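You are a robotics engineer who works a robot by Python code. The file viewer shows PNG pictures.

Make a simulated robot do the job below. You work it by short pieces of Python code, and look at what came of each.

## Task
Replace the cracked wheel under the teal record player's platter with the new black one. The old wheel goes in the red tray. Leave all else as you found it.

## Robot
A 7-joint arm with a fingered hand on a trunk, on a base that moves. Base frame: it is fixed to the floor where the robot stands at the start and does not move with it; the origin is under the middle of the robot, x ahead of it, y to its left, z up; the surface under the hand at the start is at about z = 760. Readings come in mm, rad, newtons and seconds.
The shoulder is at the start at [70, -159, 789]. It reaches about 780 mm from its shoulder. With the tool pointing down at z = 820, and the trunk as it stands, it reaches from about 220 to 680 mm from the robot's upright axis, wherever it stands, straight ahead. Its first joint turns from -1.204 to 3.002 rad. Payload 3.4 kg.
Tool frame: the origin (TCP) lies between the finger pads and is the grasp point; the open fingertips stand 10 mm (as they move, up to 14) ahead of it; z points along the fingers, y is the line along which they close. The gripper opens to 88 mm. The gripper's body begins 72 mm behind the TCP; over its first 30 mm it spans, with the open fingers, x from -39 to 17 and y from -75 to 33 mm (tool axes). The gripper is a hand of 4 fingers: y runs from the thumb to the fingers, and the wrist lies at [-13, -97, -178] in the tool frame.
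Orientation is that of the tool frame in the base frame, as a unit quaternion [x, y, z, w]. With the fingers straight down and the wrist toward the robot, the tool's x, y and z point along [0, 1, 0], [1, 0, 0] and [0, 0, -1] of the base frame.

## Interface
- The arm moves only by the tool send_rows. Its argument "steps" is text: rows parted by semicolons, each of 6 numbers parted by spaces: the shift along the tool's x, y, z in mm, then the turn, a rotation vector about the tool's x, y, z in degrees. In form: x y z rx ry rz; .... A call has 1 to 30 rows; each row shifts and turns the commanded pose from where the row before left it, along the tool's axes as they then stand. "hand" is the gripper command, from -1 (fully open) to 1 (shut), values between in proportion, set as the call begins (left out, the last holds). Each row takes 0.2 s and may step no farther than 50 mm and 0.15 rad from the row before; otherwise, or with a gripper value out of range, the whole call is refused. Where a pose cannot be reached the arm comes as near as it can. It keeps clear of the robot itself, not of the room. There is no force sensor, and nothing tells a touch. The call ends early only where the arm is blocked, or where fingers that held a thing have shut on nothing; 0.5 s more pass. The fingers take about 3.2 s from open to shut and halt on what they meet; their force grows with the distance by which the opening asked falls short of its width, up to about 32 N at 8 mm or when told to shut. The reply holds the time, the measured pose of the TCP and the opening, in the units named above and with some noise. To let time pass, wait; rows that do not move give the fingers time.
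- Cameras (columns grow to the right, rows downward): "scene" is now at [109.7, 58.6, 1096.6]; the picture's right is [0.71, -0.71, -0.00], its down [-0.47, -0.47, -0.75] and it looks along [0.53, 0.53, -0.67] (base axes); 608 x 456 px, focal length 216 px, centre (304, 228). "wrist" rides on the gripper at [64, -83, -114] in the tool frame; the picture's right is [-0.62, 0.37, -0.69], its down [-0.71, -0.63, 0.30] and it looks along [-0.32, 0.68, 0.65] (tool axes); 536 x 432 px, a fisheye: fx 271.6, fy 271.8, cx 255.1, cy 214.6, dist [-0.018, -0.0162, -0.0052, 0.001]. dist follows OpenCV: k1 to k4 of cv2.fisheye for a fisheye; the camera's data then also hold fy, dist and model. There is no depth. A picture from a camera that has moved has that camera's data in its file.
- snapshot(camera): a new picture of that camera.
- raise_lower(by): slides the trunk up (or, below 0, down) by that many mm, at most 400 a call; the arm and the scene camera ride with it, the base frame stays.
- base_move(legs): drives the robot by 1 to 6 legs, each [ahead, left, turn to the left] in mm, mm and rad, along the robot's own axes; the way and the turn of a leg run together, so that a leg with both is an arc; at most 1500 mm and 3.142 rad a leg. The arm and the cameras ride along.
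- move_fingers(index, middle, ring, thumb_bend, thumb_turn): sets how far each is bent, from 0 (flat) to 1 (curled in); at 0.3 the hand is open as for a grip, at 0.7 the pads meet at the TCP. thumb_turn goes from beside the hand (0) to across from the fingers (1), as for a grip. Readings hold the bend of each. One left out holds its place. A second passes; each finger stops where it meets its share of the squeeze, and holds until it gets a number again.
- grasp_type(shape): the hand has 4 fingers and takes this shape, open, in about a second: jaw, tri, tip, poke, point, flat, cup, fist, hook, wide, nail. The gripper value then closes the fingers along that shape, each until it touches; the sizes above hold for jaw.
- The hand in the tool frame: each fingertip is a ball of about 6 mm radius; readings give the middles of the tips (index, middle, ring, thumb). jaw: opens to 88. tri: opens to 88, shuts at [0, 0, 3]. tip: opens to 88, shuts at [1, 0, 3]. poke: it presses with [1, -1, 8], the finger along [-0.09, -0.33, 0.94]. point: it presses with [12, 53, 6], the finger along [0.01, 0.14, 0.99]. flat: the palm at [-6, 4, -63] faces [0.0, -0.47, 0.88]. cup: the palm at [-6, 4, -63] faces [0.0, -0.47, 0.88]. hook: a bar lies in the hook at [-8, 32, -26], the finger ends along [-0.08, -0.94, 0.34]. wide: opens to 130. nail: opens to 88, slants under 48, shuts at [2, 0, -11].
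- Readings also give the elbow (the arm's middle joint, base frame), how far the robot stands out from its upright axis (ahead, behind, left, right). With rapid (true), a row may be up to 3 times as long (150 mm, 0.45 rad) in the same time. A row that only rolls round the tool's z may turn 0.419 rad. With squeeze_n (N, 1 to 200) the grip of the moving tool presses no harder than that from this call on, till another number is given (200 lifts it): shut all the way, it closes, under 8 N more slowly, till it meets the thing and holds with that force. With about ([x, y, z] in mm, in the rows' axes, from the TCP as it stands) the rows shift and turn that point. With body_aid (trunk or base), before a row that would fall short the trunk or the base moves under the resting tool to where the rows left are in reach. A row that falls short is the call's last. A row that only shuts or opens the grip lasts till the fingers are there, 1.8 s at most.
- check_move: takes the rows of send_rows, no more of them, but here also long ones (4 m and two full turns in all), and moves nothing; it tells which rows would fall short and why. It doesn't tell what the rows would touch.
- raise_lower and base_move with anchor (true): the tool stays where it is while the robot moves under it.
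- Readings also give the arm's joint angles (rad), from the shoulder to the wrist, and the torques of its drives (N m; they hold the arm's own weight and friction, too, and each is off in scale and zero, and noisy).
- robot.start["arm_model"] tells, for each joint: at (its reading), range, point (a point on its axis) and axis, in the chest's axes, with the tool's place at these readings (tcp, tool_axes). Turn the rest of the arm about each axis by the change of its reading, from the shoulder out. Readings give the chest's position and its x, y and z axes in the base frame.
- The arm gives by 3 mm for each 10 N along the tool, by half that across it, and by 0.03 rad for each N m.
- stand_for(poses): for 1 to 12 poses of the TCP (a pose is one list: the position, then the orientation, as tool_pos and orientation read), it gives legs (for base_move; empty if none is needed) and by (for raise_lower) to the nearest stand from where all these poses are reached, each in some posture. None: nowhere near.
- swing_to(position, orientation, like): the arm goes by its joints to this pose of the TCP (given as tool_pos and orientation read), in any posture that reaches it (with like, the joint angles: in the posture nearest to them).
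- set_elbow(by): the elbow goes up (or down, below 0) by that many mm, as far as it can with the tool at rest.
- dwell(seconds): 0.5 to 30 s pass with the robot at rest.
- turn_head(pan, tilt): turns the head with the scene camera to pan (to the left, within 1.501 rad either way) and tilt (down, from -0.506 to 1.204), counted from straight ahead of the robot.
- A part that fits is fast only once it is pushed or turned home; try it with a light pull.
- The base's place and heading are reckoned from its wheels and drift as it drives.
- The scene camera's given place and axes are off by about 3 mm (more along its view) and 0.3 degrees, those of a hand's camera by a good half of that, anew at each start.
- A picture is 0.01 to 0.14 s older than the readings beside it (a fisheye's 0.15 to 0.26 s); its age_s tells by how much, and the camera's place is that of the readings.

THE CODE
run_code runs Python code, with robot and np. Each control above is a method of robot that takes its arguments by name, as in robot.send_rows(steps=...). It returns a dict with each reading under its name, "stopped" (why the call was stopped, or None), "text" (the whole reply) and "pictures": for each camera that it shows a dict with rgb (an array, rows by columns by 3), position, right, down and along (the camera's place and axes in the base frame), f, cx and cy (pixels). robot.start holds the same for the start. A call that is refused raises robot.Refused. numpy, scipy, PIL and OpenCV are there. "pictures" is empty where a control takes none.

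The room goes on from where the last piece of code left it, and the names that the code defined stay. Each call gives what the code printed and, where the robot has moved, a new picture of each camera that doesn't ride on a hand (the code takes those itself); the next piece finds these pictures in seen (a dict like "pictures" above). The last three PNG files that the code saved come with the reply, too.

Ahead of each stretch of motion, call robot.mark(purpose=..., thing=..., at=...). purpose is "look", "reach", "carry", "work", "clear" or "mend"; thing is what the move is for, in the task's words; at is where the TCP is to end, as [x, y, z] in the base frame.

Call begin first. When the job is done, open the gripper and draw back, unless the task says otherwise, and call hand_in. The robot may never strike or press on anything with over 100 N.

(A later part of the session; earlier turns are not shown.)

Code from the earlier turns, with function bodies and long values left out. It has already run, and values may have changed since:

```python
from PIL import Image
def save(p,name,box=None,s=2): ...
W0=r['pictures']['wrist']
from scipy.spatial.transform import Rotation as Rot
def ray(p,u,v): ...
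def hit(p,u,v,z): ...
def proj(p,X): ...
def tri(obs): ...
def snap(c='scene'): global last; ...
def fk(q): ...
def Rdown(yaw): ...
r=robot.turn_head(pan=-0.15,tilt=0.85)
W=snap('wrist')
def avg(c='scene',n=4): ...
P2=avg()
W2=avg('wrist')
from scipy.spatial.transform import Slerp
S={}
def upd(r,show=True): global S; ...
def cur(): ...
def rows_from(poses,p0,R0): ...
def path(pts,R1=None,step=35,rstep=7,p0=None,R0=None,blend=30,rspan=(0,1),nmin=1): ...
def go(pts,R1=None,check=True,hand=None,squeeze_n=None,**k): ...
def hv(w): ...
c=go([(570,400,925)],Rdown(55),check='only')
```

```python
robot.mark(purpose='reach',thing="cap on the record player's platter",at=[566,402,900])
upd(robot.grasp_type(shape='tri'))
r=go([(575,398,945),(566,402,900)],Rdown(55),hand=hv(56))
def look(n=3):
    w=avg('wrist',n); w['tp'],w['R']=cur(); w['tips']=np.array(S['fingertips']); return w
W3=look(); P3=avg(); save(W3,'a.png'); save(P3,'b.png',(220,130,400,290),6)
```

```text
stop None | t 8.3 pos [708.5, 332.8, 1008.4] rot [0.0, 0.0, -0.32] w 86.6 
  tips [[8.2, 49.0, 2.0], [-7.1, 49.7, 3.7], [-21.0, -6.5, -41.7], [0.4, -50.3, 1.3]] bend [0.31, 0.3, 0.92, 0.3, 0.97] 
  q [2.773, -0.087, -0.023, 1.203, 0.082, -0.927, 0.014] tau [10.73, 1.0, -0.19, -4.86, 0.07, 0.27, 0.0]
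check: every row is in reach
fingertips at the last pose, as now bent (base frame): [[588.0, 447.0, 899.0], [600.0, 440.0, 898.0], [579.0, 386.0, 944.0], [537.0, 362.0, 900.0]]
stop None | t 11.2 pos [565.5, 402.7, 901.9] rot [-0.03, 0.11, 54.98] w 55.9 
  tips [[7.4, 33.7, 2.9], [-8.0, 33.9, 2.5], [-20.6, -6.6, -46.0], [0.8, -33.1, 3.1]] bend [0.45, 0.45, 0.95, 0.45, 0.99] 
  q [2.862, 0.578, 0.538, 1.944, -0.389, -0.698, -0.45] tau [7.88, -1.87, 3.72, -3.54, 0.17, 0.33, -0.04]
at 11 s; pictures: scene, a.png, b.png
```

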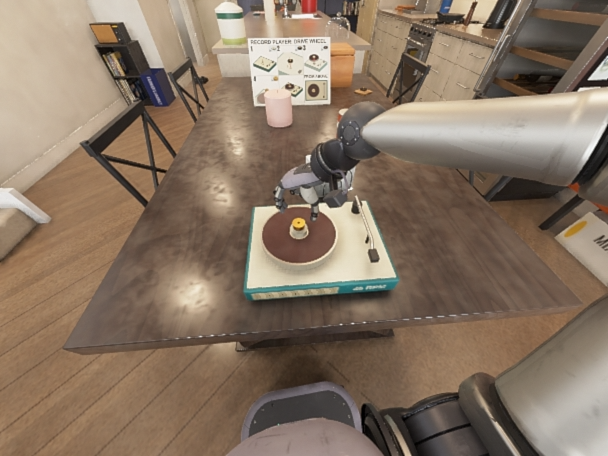

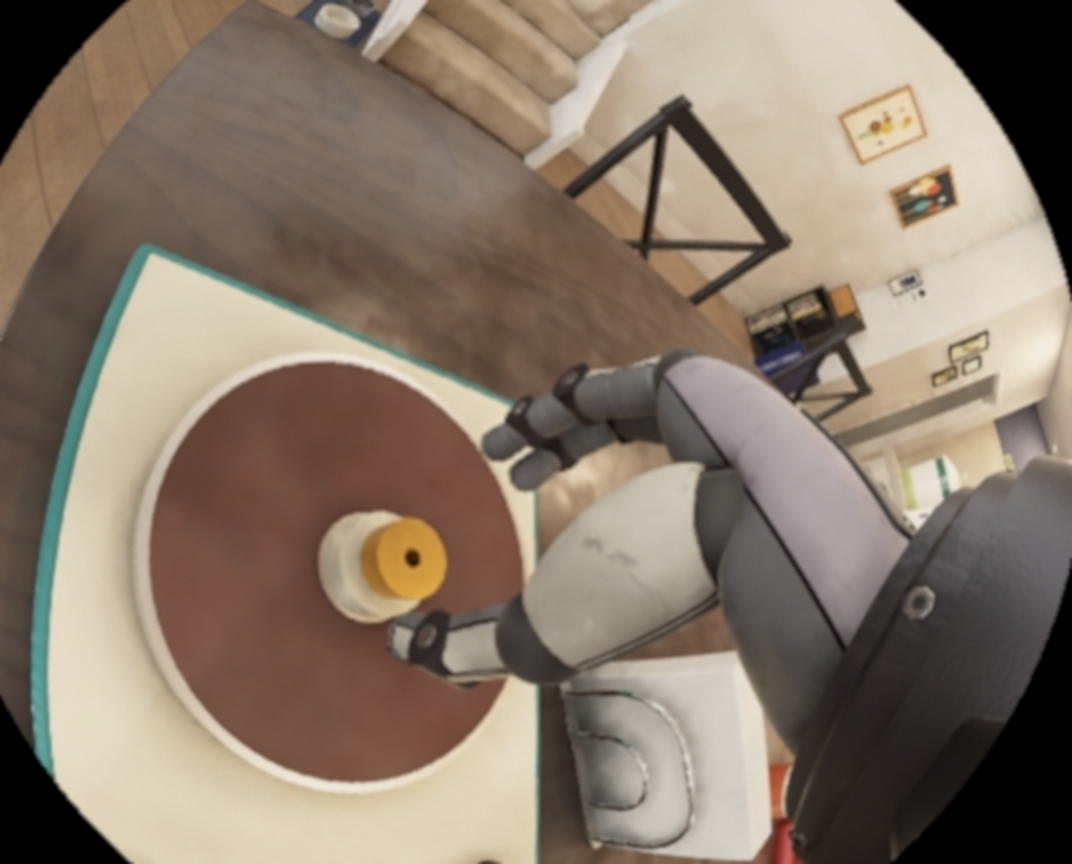

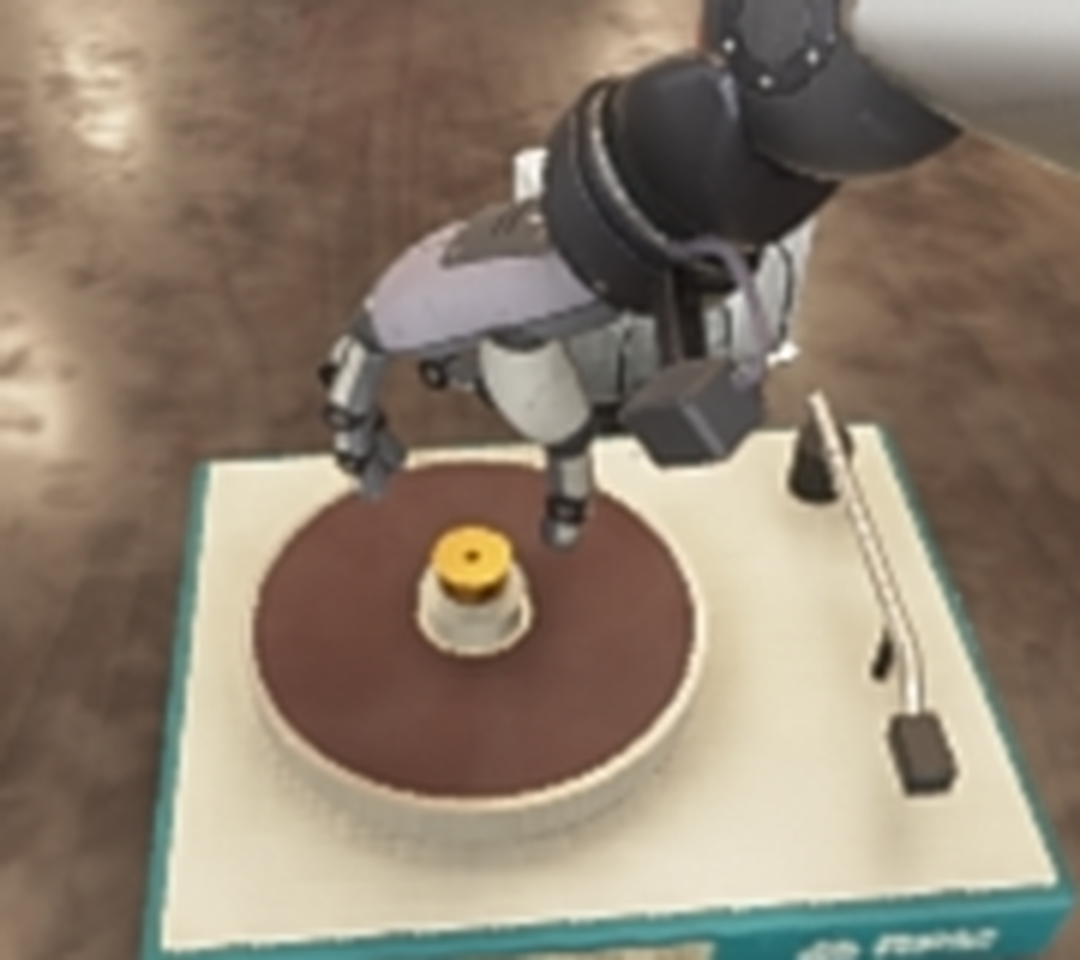

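```python
from PIL import ImageDraw
from scipy.optimize import least_squares
from scipy.ndimage import map_coordinates, gaussian_filter1d
def circ(c,r,n=(0,0,1),a=None):
    if a is None: a=np.linspace(0,2*np.pi,72,endpoint=False)
    n=np.array(n,float);n/=np.linalg.norm(n); e1=np.cross([0,1,0],n);e1/=np.linalg.norm(e1);e2=np.cross(n,e1)
    return np.array(c)+r*(np.outer(np.cos(a),e1)+np.outer(np.sin(a),e2))
def over(p,name,box,s,sets=(),uv=(),gamma=1):
    a=p['rgb'] if gamma==1 else (255*(p['rgb']/255.)**gamma).astype(np.uint8)
    im=Image.fromarray(a).crop(box); im=im.resize((int(im.width*s),int(im.height*s)),Image.BICUBIC); d=ImageDraw.Draw(im)
    cols=['lime','red','cyan','blue','magenta','yellow','white']
    for i,U in enumerate([proj(p,X) for X in sets]+[np.atleast_2d(u) for u in uv]):
        for u,v in U:
            x,y=(u-box[0])*s,(v-box[1])*s; d.ellipse([x-1.5,y-1.5,x+1.5,y+1.5],fill=cols[i%7])
    im.save(name)
def edges(p,f,c,r,n=(0,0,1),a=None,w=4,sign=-1,thr=0):
    # subpixel edge of scalar image f along outward normal; sign -1: falls outward
    U=proj(p,circ(c,r,n,a)); U2=proj(p,circ(c,r,n,(np.linspace(0,2*np.pi,72,endpoint=False) if a is None else a)+0.01)); C=proj(p,c)[0]
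    out=[]
    for u,u2 in zip(U,U2):
        t=u2-u;t/=np.linalg.norm(t);nn=np.array([t[1],-t[0]])
        if nn@(u-C)<0: nn=-nn
        s=np.arange(-w,w+.01,0.1); pts=u+np.outer(s,nn)
        if pts.min()<2 or pts[:,0].max()>f.shape[1]-2 or pts[:,1].max()>f.shape[0]-2: continue
        val=map_coordinates(f,[pts[:,1]-.5,pts[:,0]-.5],order=1)
        g=sign*gaussian_filter1d(val,6,order=1,mode='nearest')*10; i=np.argmax(g)
        if 3<i<len(s)-4 and g[i]>thr: out.append(pts[i])
    return np.array(out)
def rays(p,U): return np.array([ray(p,*u) for u in U])
def cres(p,D,c,r,n=(0,0,1)):
    n=np.array(n,float);n/=np.linalg.norm(n);o=np.array(p['position']); t=((np.array(c)-o)@n)/(D@n); X=o+D*t[:,None]
    return (np.linalg.norm(X-c,axis=1)-r)*p['f']/np.abs(t)
def fitc(obs,c,r,fixz=False,fixr=False):
    Ds=[(p,rays(p,U)) for p,U in obs]
    def un(x): return np.array([x[0],x[1],c[2] if fixz else x[2]]),(r if fixr else x[3])
    s=least_squares(lambda x:np.concatenate([cres(p,D,*un(x)) for p,D in Ds]),[*c,r],loss='soft_l1',f_scale=0.3)
    return un(s.x)+(round(float(np.median(np.abs(s.fun))),2),len(s.fun))
def ch(p,w): return p['rgb'].astype(float)@np.array(w,float)
print(tri([(W2,13.8,350.2),(W3,206.3,279)]))
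print(tri([(P3,298.8,222.7),(W2,13.8,350.2),(W3,206.3,279)]))
np.set_printoptions(precision=2,suppress=True)
c=np.array([567,401,826.]);rr=84
for it in range(3):
    ob=[(p,edges(p,ch(p,[0,1,0]),c,rr,w=9 if it==0 else 4,sign=1,thr=15)) for p in (W2,W3)]
    c,rr,e,n=fitc(ob,c,rr); print('mat',c,rr,e,n)
print('scene',fitc([(P2,edges(P2,ch(P2,[0,1,0]),c,rr,w=3,sign=1,thr=15))],c,rr,fixr=True))
over(W3,'a.png',(140,230,260,330),9,[circ((c[0],c[1],860),14),circ((c[0],c[1],848),14),circ((c[0],c[1],846),18),circ(c,18),W3['tp']+W3['R'].apply(W3['tips'])])
over(W3,'b.png',(140,200,290,350),7,[W3['tp']+W3['R'].apply(W3['tips'])])
over(P3,'c.png',(245,30,340,115),11)
```

```text
(array([566.6, 399.8, 861.1]), [array([0.5, 0.4]), array([-0.1, -0.8])])
(array([566.9, 400.9, 860.5]), [array([ 0.9, -0.1]), array([-0.2, -0.7]), array([-0.4, -2.1])])
mat [566.62 399.2  830.35] 85.06034664412397 0.19 103
mat [566.6  399.21 830.33] 85.06393343075163 0.2 102
mat [566.6  399.21 830.34] 85.0672018503791 0.2 102
scene (array([572.8 , 402.26, 822.93]), np.float64(85.0672018503791), 0.07, 72)
at 11 s; pictures: a.png, b.png, c.png
```

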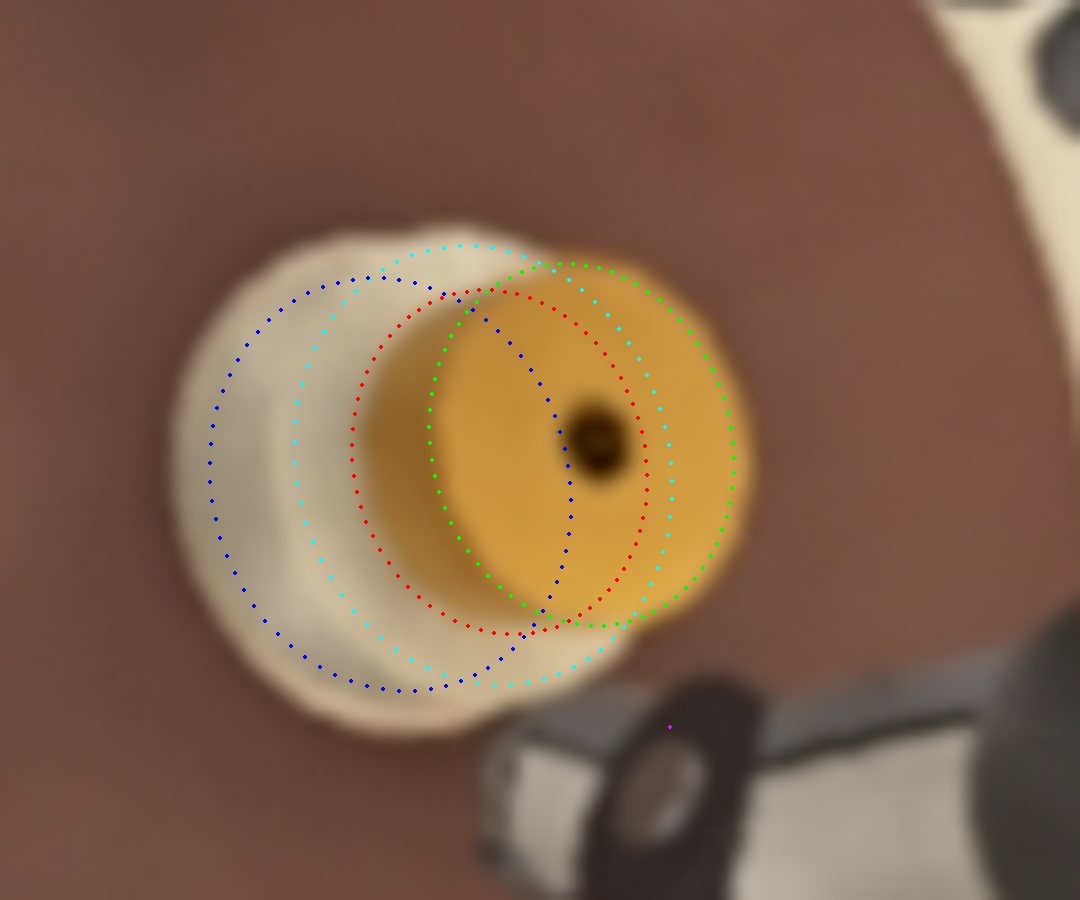

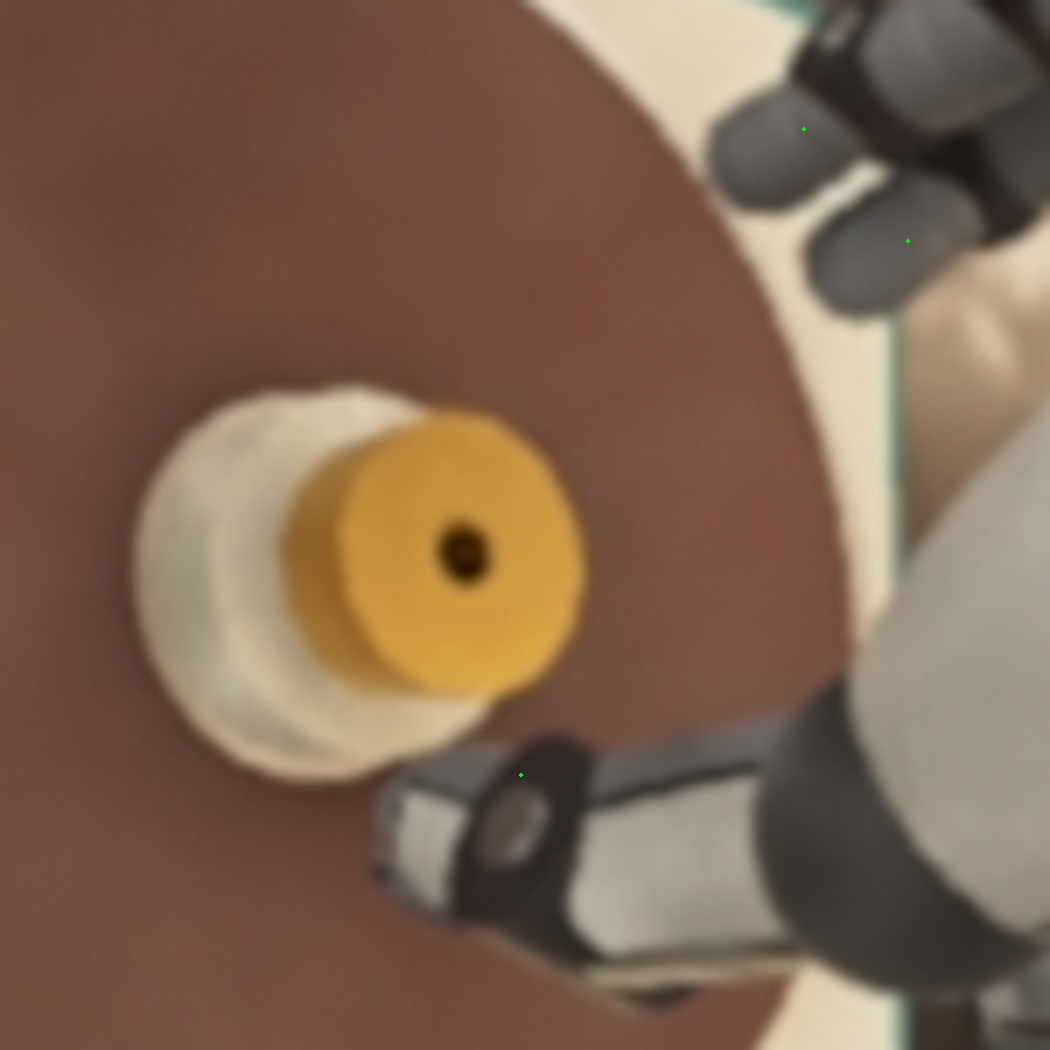

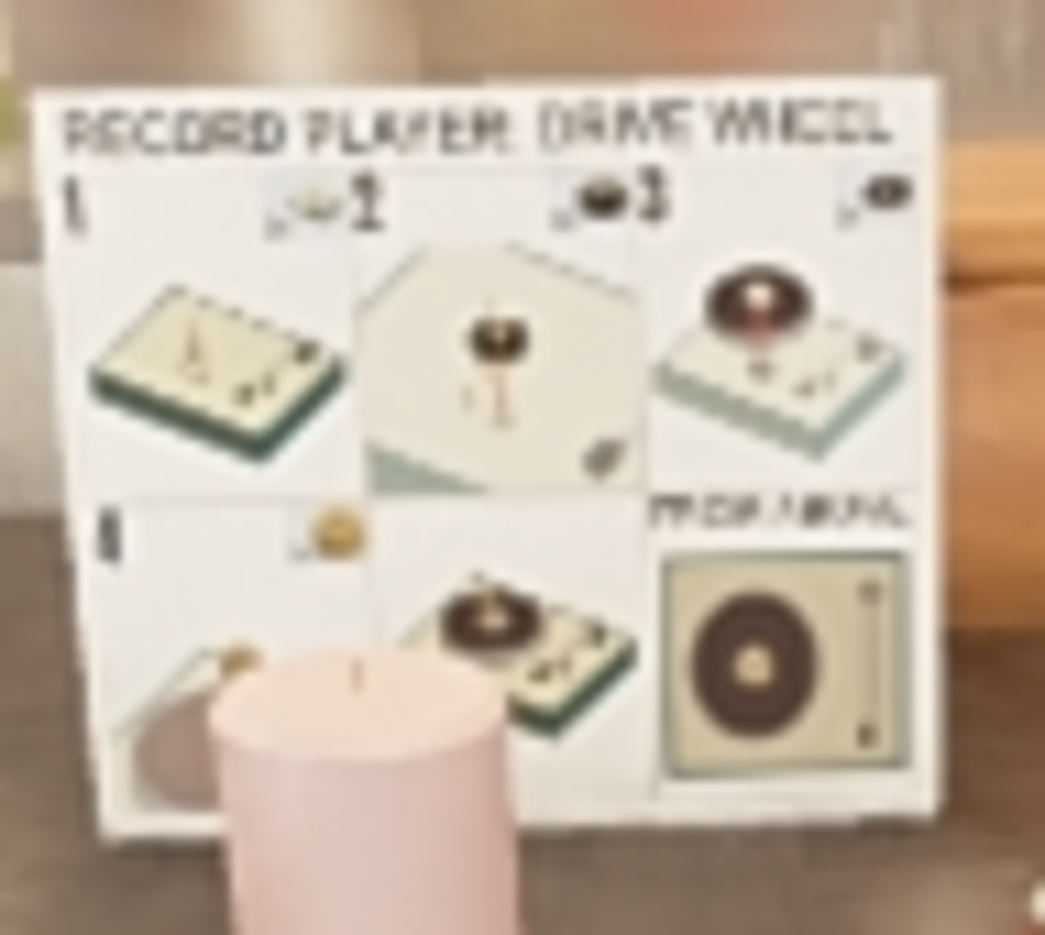

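```python
def camR(p): return np.array([p['right'],p['down'],p['along']]).T
for p,tp,R in ((W0,np.array(robot.start['tool_pos']),Rot.from_quat(robot.start['orientation'])),(W2,np.array([708.5,332.8,1008.4]),Rdown(-0.32)),(W3,W3['tp'],W3['R'])):
    print(R.inv().apply(p['position']-tp), (R.as_matrix().T@camR(p)).T.round(4).tolist())
print(S['text'])
over(P3,'a.png',(265,185,335,250),15,[W3['tp']+W3['R'].apply(W3['tips']),circ((566.6,399.5,861),14),circ(c,85.06)])
over(W0,'b.png',(160,170,330,380),5,[np.array(robot.start['tool_pos'])+Rdown(0).apply(robot.start['fingertips'])])
```

```text
[  61.3  -84.2 -115.9] [[-0.6215, 0.3681, -0.6915], [-0.7133, -0.6308, 0.3054], [-0.3238, 0.6831, 0.6546]]
[  63.05  -81.55 -115.8 ] [[-0.6216, 0.3687, -0.6912], [-0.7135, -0.6306, 0.3053], [-0.3234, 0.6829, 0.655]]
[  65.88  -84.53 -112.68] [[-0.6196, 0.3691, -0.6927], [-0.7149, -0.6298, 0.3037], [-0.3242, 0.6834, 0.6542]]
time_s: 11.2
tool_pos: [565.5, 402.7, 901.9]
orientation: [0.301, 0.954, -0.001, 0.0]
width: 55.9
shape: tri
bend: [0.45, 0.45, 0.95, 0.45, 0.99]
fingertips: [[7.4, 33.7, 2.9], [-8.0, 33.9, 2.5], [-20.6, -6.6, -46.0], [0.8, -33.1, 3.1]]
joint angles: [2.862, 0.578, 0.538, 1.944, -0.389, -0.698, -0.45]
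joint torques: [7.88, -1.87, 3.72, -3.54, 0.17, 0.33, -0.04]
elbow: [280.6, 154.9, 1135.0]
joints allow a turn about the tool's z of: [3.665, -2.443]
trunk travel left (down, up): [-531.0, 309.0]
robot x, y, heading: [122.6, 452.9, -0.006]
stands out: [489.0, 242.0, 250.0, 375.0]
chest position: [122.2, 452.8, 908.4]
chest axes: [[1.0, -0.0047, -0.0003], [0.0047, 1.0, 0.001], [0.0003, -0.001, 1.0]]
head pan, tilt: [-0.148, 0.85]
at 11 s; pictures: a.png, b.png
```

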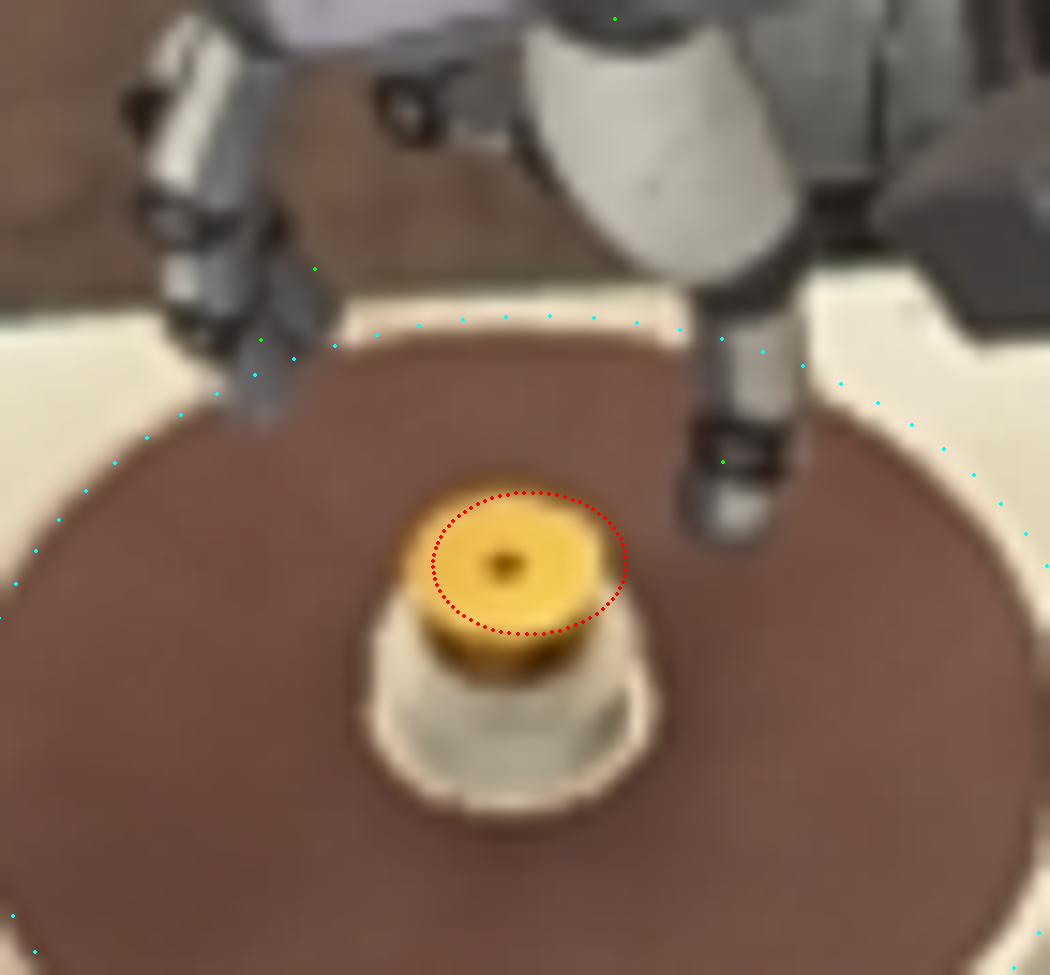

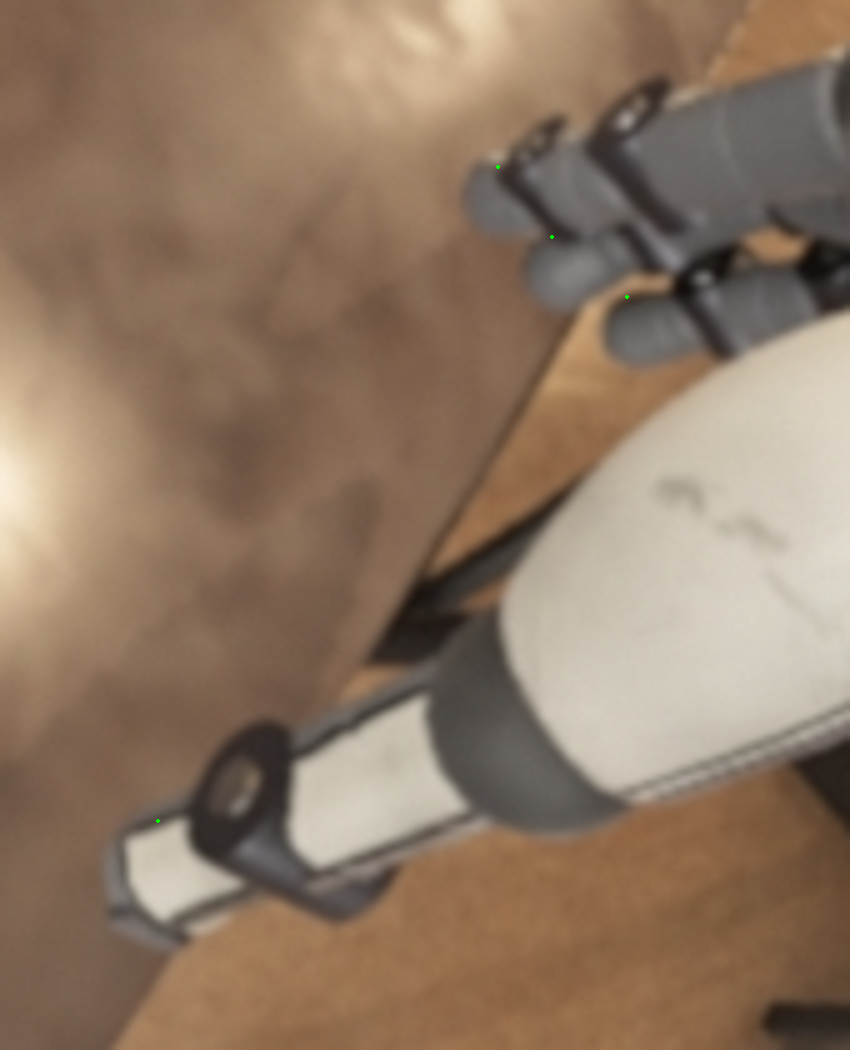

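```python
def fkbase(r):
    t,R,_=fk(r['joint angles']); A=np.array(r['chest axes']).T
    return np.array(r['chest position'])+A@t
print('start',robot.start['tool_pos'],fkbase(robot.start), W0['position'])
print(robot.start['pictures'].keys())
for i in range(2):
    for j in range(3):
        w=snap('wrist'); print('  cam',w['position'],w['along'].tolist())
    r=robot.dwell(seconds=0.5); print(r['tool_pos'],r['orientation'],r['chest position'],r['robot x, y, heading'],fkbase(r))
print(P2['position'],P3['position'],snap()['position'])
```

```text
start [587.3, -116.0, 888.7] [ 584.93 -117.01  889.44] [ 503.1  -54.7 1004.6]
dict_keys(['scene', 'wrist'])
  cam [ 463.1  371.5 1014.7] [0.6573, 0.3724, -0.6553]
  cam [ 463.1  371.5 1014.7] [0.6573, 0.3724, -0.6553]
  cam [ 463.1  371.5 1014.7] [0.6573, 0.3724, -0.6553]
[565.1, 402.0, 899.8] [0.301, 0.954, -0.001, 0.0] [122.3, 452.8, 908.4] [122.6, 452.9, -0.006] [564.78 402.92 901.33]
  cam [ 465.4  371.8 1014.5] [0.6568, 0.3729, -0.6554]
  cam [ 465.4  371.8 1014.5] [0.6568, 0.3729, -0.6554]
  cam [ 465.4  371.8 1014.5] [0.6568, 0.3729, -0.6554]
[565.2, 402.0, 899.9] [0.301, 0.954, -0.001, 0.0] [122.3, 452.8, 908.4] [122.6, 452.9, -0.006] [564.74 402.97 901.34]
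[ 250.2  440.5 1206.6] [ 249.9  440.1 1206.3] [ 249.9  440.1 1206.3]
at 12 s; pictures: scene
```

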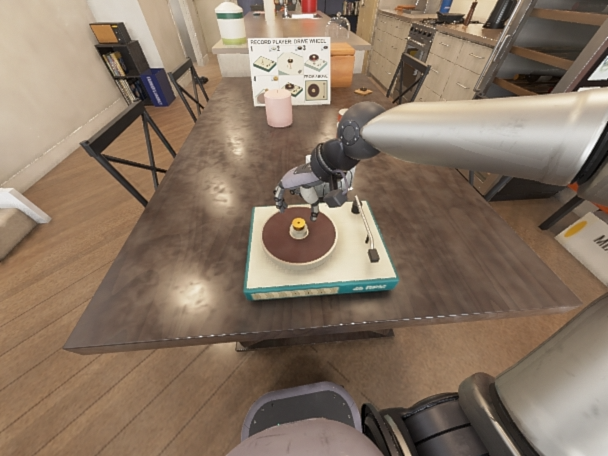

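```python
print(robot.start['pictures']['wrist']['position'])
upd(r); W3b=look()
print(W3b['position'],W3b['R'].inv().apply(W3b['position']-W3b['tp']))
def blob(p,u,v,h=6,dark=True,w=(1/3,1/3,1/3)):
    f=ch(p,w); u0,v0=int(u),int(v); a=f[v0-h:v0+h+1,u0-h:u0+h+1]
    if dark: a=-a
    m=np.clip(a-(a.max()+np.median(a))/2,0,None); yy,xx=np.mgrid[v0-h:v0+h+1,u0-h:u0+h+1]+.5
    return np.array([(m*xx).sum(),(m*yy).sum()])/m.sum()
print(blob(W3,206,279),blob(W3b,206,279),blob(W2,13,350,5))
for i in range(3):
    r=robot.dwell(seconds=0.5); upd(r,False); w=look(1); print(r['tool_pos'],w['position'],w['R'].inv().apply(w['position']-w['tp']),blob(w,206,279))
```

```text
[ 503.1  -54.7 1004.6]
stop None | t 12.2 pos [565.2, 402.0, 899.9] rot [-0.03, 0.11, 54.98] w 55.9 
  tips [[7.4, 33.7, 2.9], [-8.0, 33.9, 2.5], [-20.6, -6.6, -46.0], [0.8, -33.1, 3.1]] bend [0.45, 0.45, 0.95, 0.45, 0.99] 
  q [2.859, 0.578, 0.538, 1.941, -0.389, -0.698, -0.45] tau [8.55, -2.52, 3.38, -3.88, 0.2, 0.24, 0.01]
[ 465.5  371.8 1014.5] [  64.25  -82.17 -114.48]
[206.29 279.33] [207.4  279.32] [ 13.7  350.55]
[565.2, 402.0, 899.9] [ 465.4  371.8 1014.6] [  64.33  -82.23 -114.58] [207.37 279.3 ]
[565.2, 402.0, 899.9] [ 465.4  371.8 1014.6] [  64.33  -82.23 -114.58] [207.37 279.33]
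[565.2, 402.0, 899.9] [ 465.5  371.8 1014.6] [  64.25  -82.17 -114.58] [207.37 279.33]
at 14 s; pictures: scene
```

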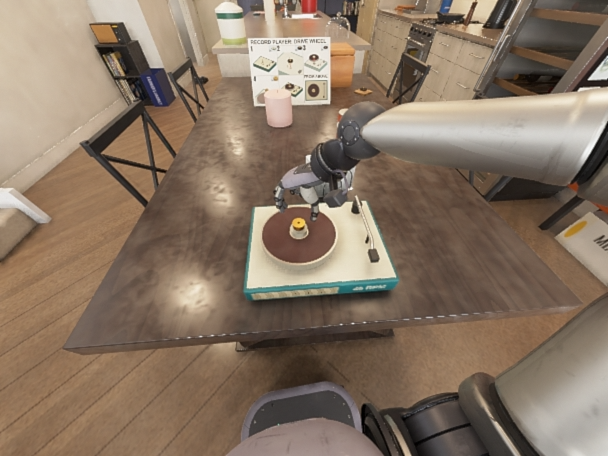

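```python
Rc=np.array([[-0.6212,0.3685,-0.6916],[-0.7137,-0.6305,0.3050],[-0.3237,0.6831,0.6547]]).T
Rc=Rot.from_matrix(Rc).as_matrix(); tc=np.array([64,-83,-114.])
def withpose(p,pos,Rm):
    q=dict(p); q['position']=np.array(pos,float); q['right'],q['down'],q['along']=Rm.T; return q
def toolcam(p): return withpose(p,tc,Rc)
def ball(p,c,r=6): return circ(c,r,np.array(c)-p['position'],np.linspace(0,6.28,30))
T=toolcam(W3b); over(T,'a.png',(170,195,300,345),7,[ball(T,t) for t in W3b['tips']])
T=toolcam(W0); over(T,'b.png',(160,170,330,380),5,[ball(T,t) for t in robot.start['fingertips']])
```

```text
at 14 s; pictures: a.png, b.png
```

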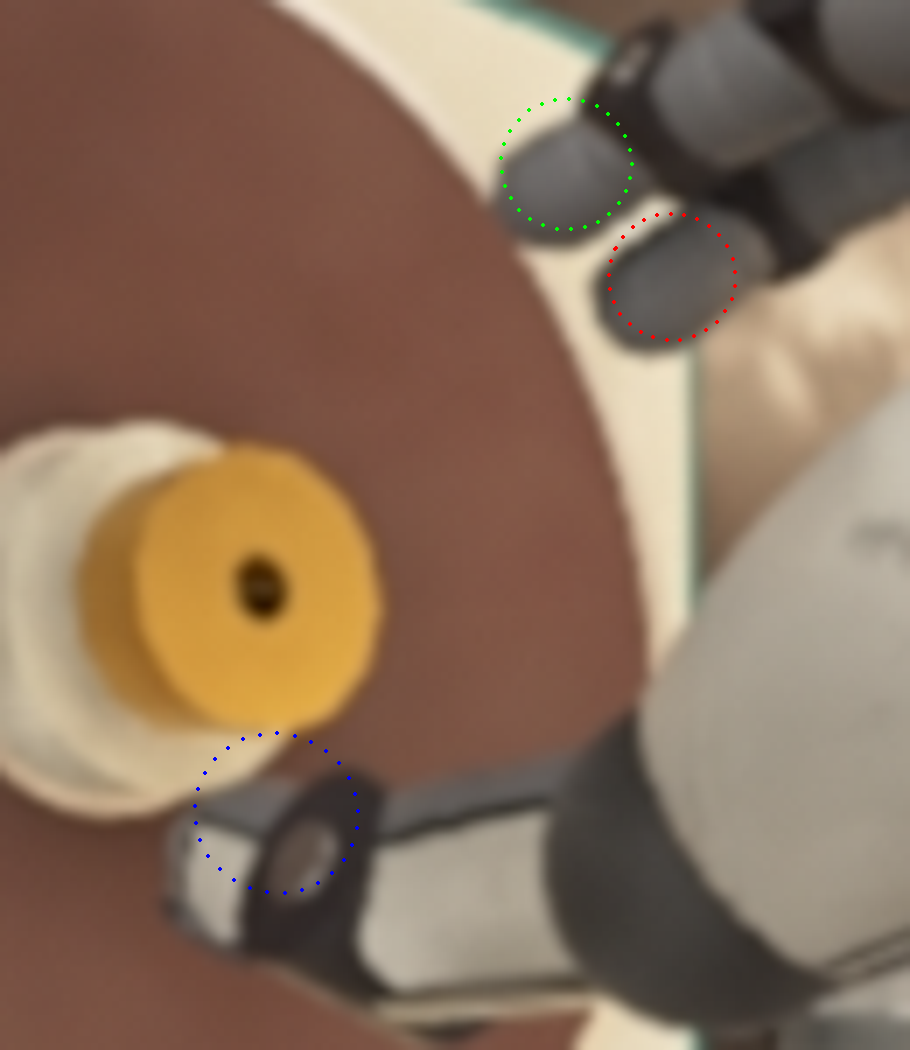

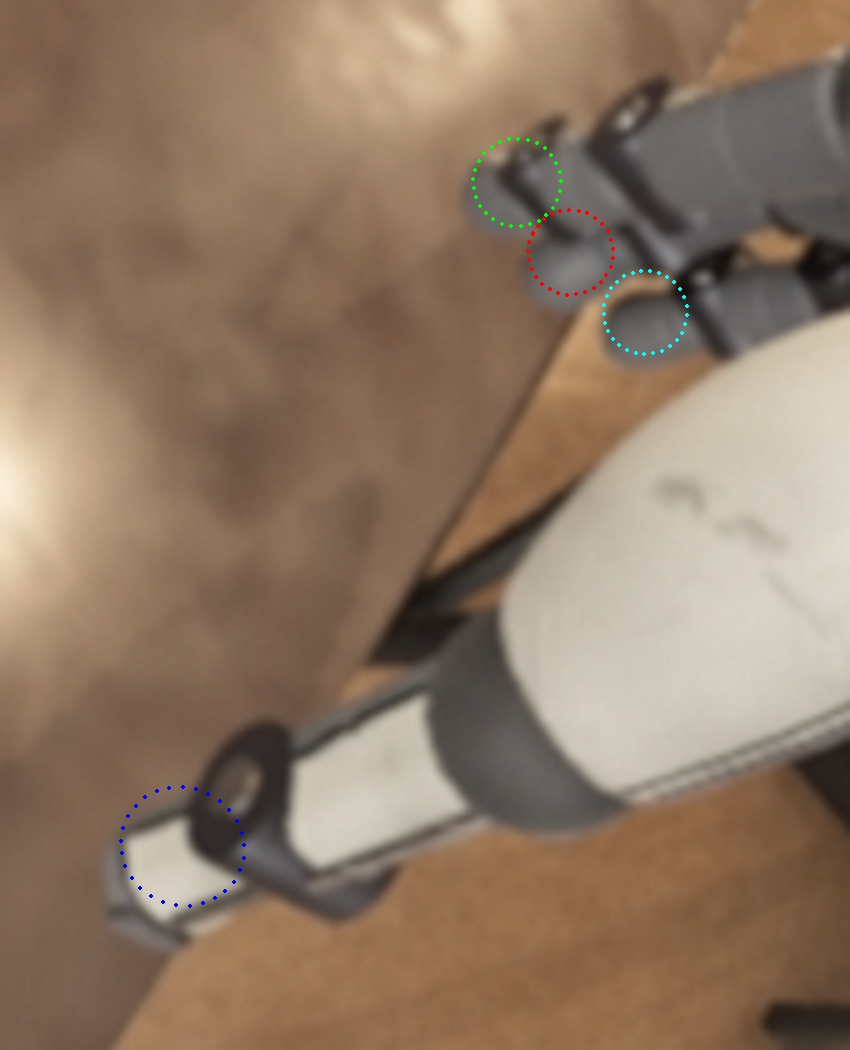

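```python
tcn=np.array([63.8,-83,-114.4]); tc=np.array([64.5,-81.7,-115.3])
LOG=[]
def logit(r,pos):
    q=np.array(r['joint angles']); e=np.array(pos)-fkbase(r); e=Rot.from_euler('z',-r['robot x, y, heading'][2]).apply(e)
    for q2,e2,p2 in LOG[-3:]:
        if np.linalg.norm(p2-pos)<0.35: return
    LOG.append((q,e,np.array(pos)))
def fused(r=None):
    r=r or S; q=np.array(r['joint angles'])
    Q=np.array([l[0] for l in LOG]);E=np.array([l[1] for l in LOG])
    k=lambda A,B: 9*np.exp(-((A[:,None]-B[None])**2).sum(-1)/(2*1.3**2))
    e=(k(q[None],Q)@np.linalg.solve(k(Q,Q)+1.2*np.eye(len(Q)),E))[0]
    return fkbase(r)+Rot.from_euler('z',r['robot x, y, heading'][2]).apply(e)
_upd=upd
def upd(r,show=True):
    _upd(r,show); logit(r,r['tool_pos'])
    if show: print('  fused',fused(r))
    return r
def cur(): return fused(),Rot.from_quat(S['orientation'])
def setcam(w,tp=None,R=None):
    if tp is not None: w['tp']=np.array(tp,float)
    if R is not None: w['R']=R
    w.update(withpose(w,w['tp']+w['R'].apply(tc),w['R'].as_matrix()@Rc)); return w
def look(n=3,settle=True):
    if settle: upd(robot.dwell(seconds=0.5),False)
    w=avg('wrist',n); R=Rot.concatenate([Rot.from_matrix(camR(w)@Rc.T),Rot.from_quat(S['orientation'])]).mean()
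    w['raw']=w['position'].copy(); logit(S,w['position']-R.apply(tcn)); w['tips']=np.array(S['fingertips']); w['S']=S
    setcam(w,fused(),R); print('look at',w['tp'],'rot',(R*Rdown(0).inv()).as_euler('xyz',degrees=True),'w',S['width']); return w
for p in [(565.5,402.7,901.2),(563.1,402.5,899.5),(565.5,402.8,900.1)]: logit(S,np.array(p))
W3b=look()
setcam(W2,(708.7,332.3,1009.0),Rot.from_matrix(camR(W2)@Rc.T))
print(tri([(W2,*blob(W2,13,350,5)),(W3b,*blob(W3b,206,279))]))
ob=[(p,edges(p,ch(p,[0,1,0]),c,rr,w=5,sign=1,thr=15)) for p in (W2,W3b)]
c,rr,e,n=fitc(ob,c,rr); print('mat',c,rr,e,n)
X=tri([(W2,*blob(W2,13,350,5)),(W3b,*blob(W3b,206,279))])[0]; X=hit(W3b,*blob(W3b,206,279),X[2]); print(X)
def Z(X,z): return np.array([X[0],X[1],z])
over(W3b,'a.png',(140,230,260,330),9,[circ(X,14.5),circ(X-[0,0,12],14.5),circ(X-[0,0,17],19),circ(X-[0,0,32],19)])
```

```text
look at [564.82 402.52 900.21] rot [-0.05  0.1  54.99] w 55.9
(array([567.22, 400.56, 865.15]), [array([0.5, 0.4]), array([-0.1, -0.8])])
mat [567.31 400.19 834.27] 84.17378902599212 0.25 102
[567.3  400.   865.15]
at 14 s; pictures: scene, a.png
```

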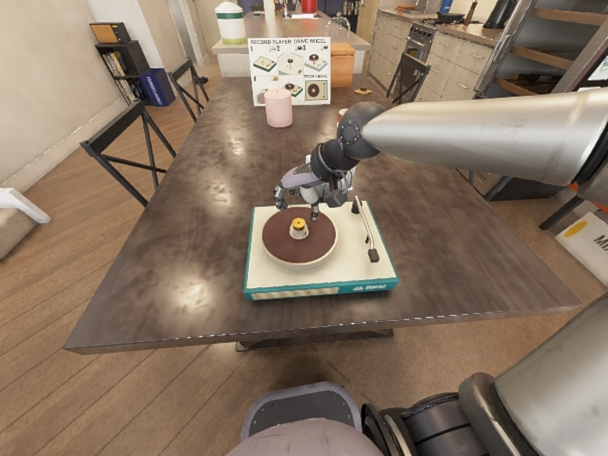

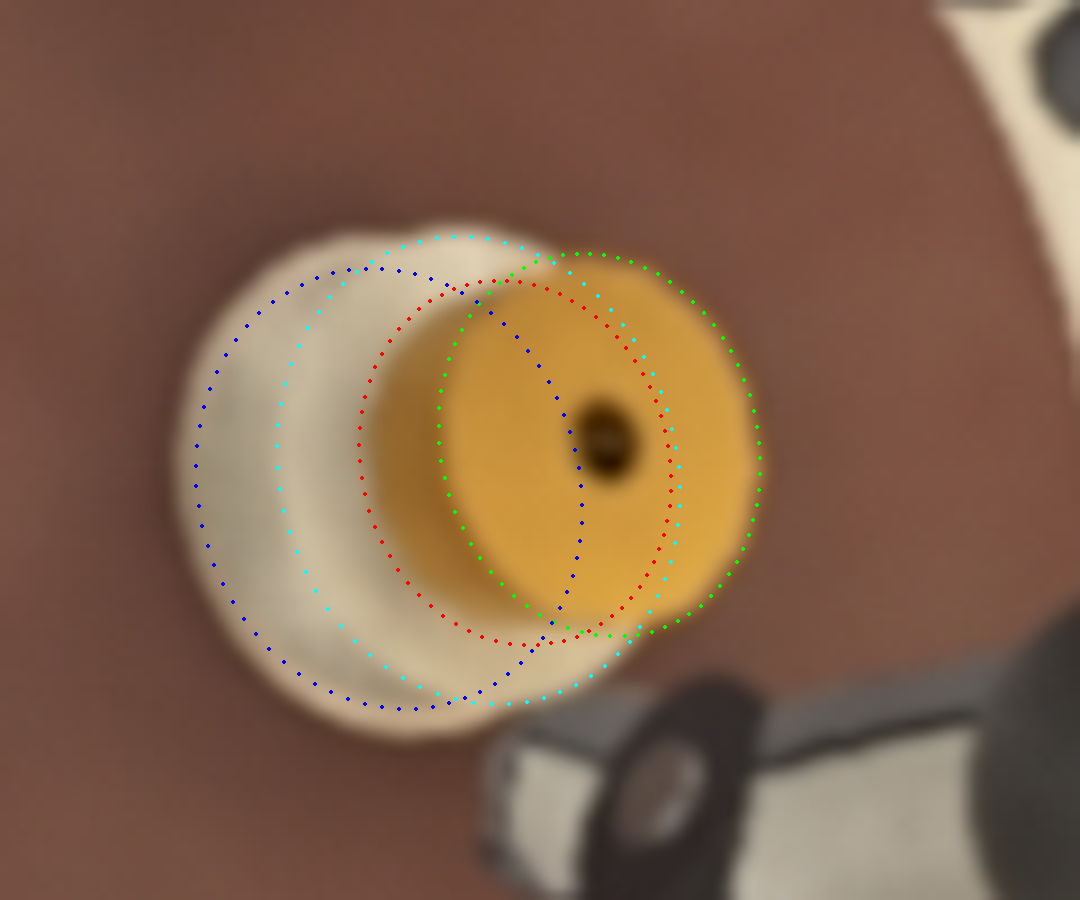

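```python
robot.mark(purpose='reach',thing="cap on the record player's platter",at=[567,400,861])
r=go([(567.2,400.2,861)],Rdown(55),hand=hv(46),check=False,step=14)
W4=look(); 
def show(w,name='a.png',sets=(),box=(150,200,310,350),s=6,**k): over(w,name,box,s,sets,**k)
u=proj(W4,X)[0]; print(u,blob(W4,*u,8))
print(tri([(W4,*blob(W4,*u,8)),(W3b,*blob(W3b,206,279))]))
print(tri([(W4,*blob(W4,*u,8)),(W3b,*blob(W3b,206,279)),(W2,*blob(W2,13,350,5))]))
ob=[(p,edges(p,ch(p,[0,1,0]),c,rr,w=5,sign=1,thr=25)) for p in (W4,W3b)]
print('mat',fitc(ob,c,rr))
show(W4,sets=[circ(X,14)])
```

```text
stop None | t 16.1 pos [568.3, 400.0, 860.8] rot [-0.03, 0.11, 54.98] w 45.2 
  tips [[7.8, 29.0, 2.6], [-7.4, 28.7, 2.1], [-20.6, -6.6, -46.0], [0.1, -28.9, 2.1]] bend [0.49, 0.5, 0.95, 0.5, 1.0] 
  q [2.805, 0.579, 0.497, 2.004, -0.424, -0.585, -0.469] tau [9.1, -2.54, 3.63, -3.24, 0.18, 0.2, 0.04]
  fused [567.47 400.01 860.57]
look at [567.29 400.14 860.84] rot [-0.06  0.09 54.91] w 45.2
[243.3  265.82] [243.34 266.22]
(array([567.57, 399.96, 864.82]), [array([-0.1, -0.2]), array([0.1, 0.2])])
(array([567.28, 400.31, 865.11]), [array([-0.1, -0.9]), array([-0.1, -0.5]), array([0.7, 0.5])])
mat (array([567.26, 399.78, 834.61]), np.float64(84.06226533249304), 0.17, 126)
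at 17 s; pictures: scene, a.png
```

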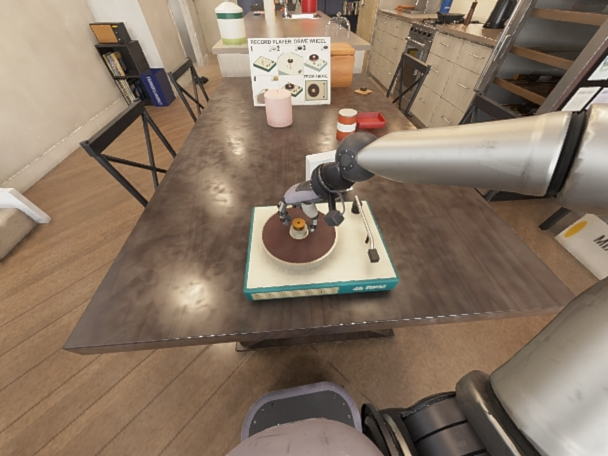

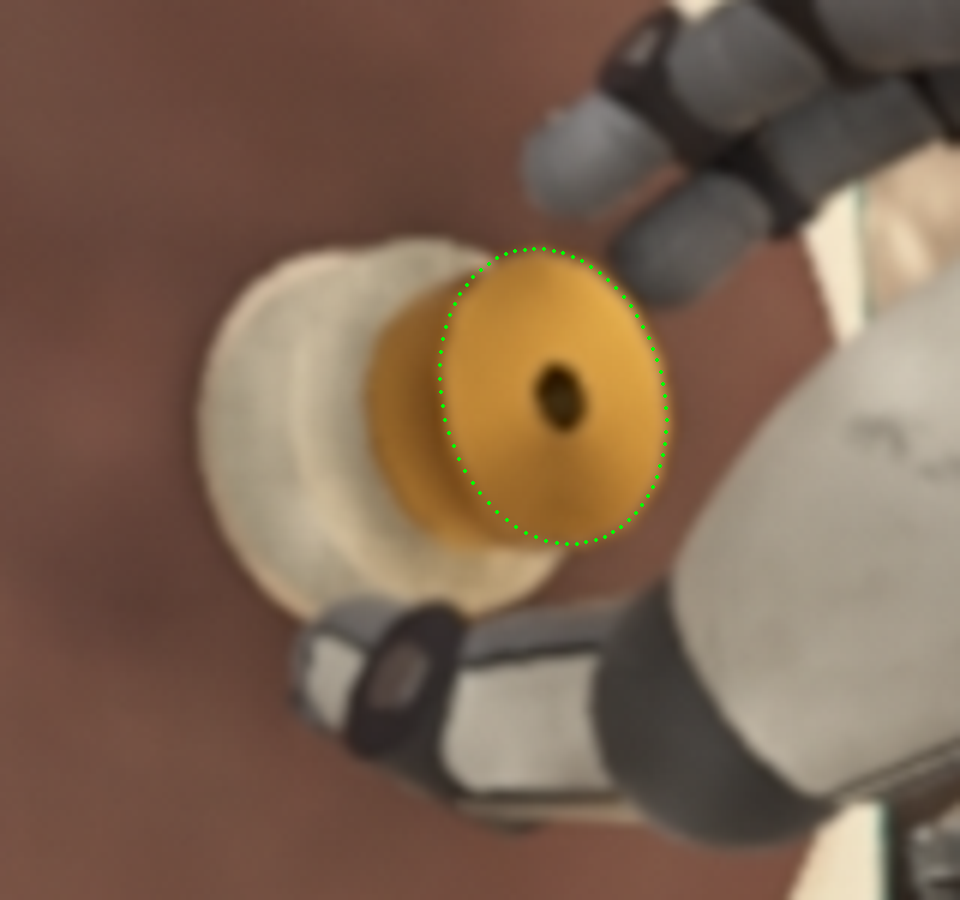

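```python
SP=np.array([567.3,400.0,865.0])
r=upd(robot.send_rows(steps='0 0 1 0 0 0; 0 0 0 0 0 0; 0 0 0 0 0 0; 0 0 0 0 0 0; 0 0 0 0 0 0',hand=1,squeeze_n=25))
W5=look(); show(W5,sets=[circ(SP,14)]); print(blob(W5,244,266,8), hit(W5,*blob(W5,244,266,8),865))
```

```text
stop None | t 19.5 pos [568.3, 400.5, 860.3] rot [0.14, -0.07, 54.98] w 18.1 
  tips [[7.9, 16.2, 2.7], [-7.6, 15.6, 2.4], [-21.1, -4.2, -54.5], [-0.9, -16.3, 1.9]] bend [0.61, 0.63, 1.0, 0.61, 1.0] 
  q [2.805, 0.578, 0.497, 2.005, -0.424, -0.581, -0.468] tau [8.7, -2.88, 3.93, -3.33, 0.34, 0.13, 0.04]
  fused [568.1  400.37 860.55]
look at [567.76 400.42 860.69] rot [-0.05  0.04 55.06] w 17.8
[244.12 266.27] [568.37 400.09 865.  ]
at 20 s; pictures: scene, a.png
```

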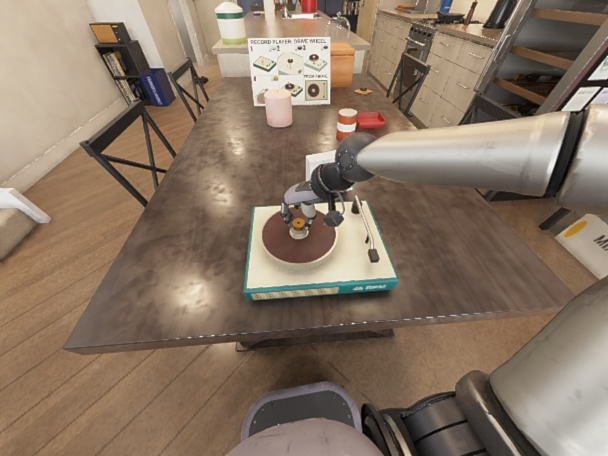

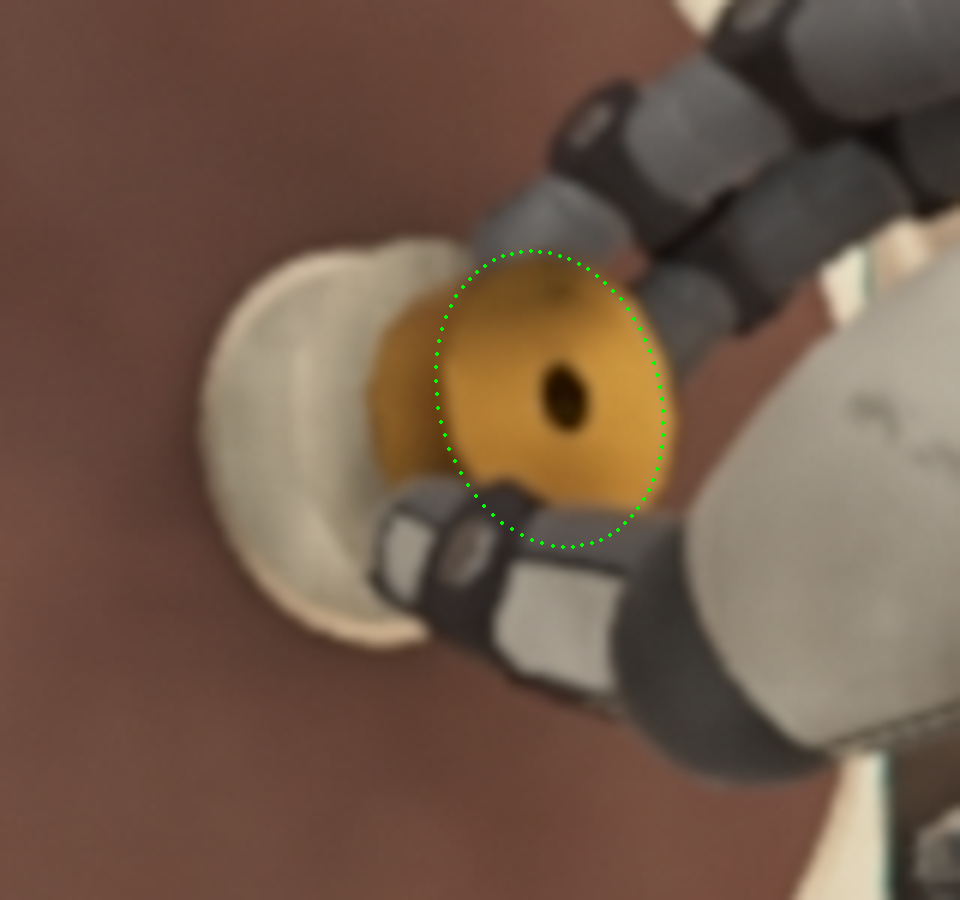

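```python
robot.mark(purpose='work',thing="cap on the record player's platter",at=[567,400,867])
r=upd(robot.send_rows(steps='; '.join(['0 0 -1.75 0 0 0']*4)))
W6=look(); show(W6,sets=[circ(SP,14),circ(Z(SP,834.5),21)]); print(blob(W6,244,266,8)); print(S['fingertips'],S['joint torques'])
```

```text
stop None | t 21.0 pos [567.9, 400.7, 862.5] rot [0.15, 0.29, 54.98] w 16.8 
  tips [[7.1, 16.5, 3.9], [-8.9, 14.7, 3.5], [-21.2, -4.2, -54.5], [0.8, -15.9, 1.8]] bend [0.6, 0.62, 1.0, 0.61, 1.0] 
  q [2.81, 0.579, 0.499, 2.002, -0.421, -0.593, -0.468] tau [14.88, -0.67, 6.81, -7.69, 0.61, 1.45, 0.14]
  fused [568.47 400.22 861.71]
look at [568.38 400.13 861.97] rot [ 0.06  0.14 55.  ] w 16.7
[241.62 266.44]
[[7.1, 16.5, 3.9], [-8.9, 14.7, 3.5], [-21.2, -4.2, -54.5], [0.8, -15.9, 1.8]] [15.4, -0.18, 7.24, -8.38, 0.62, 1.86, 0.13]
at 22 s; pictures: scene, a.png
```

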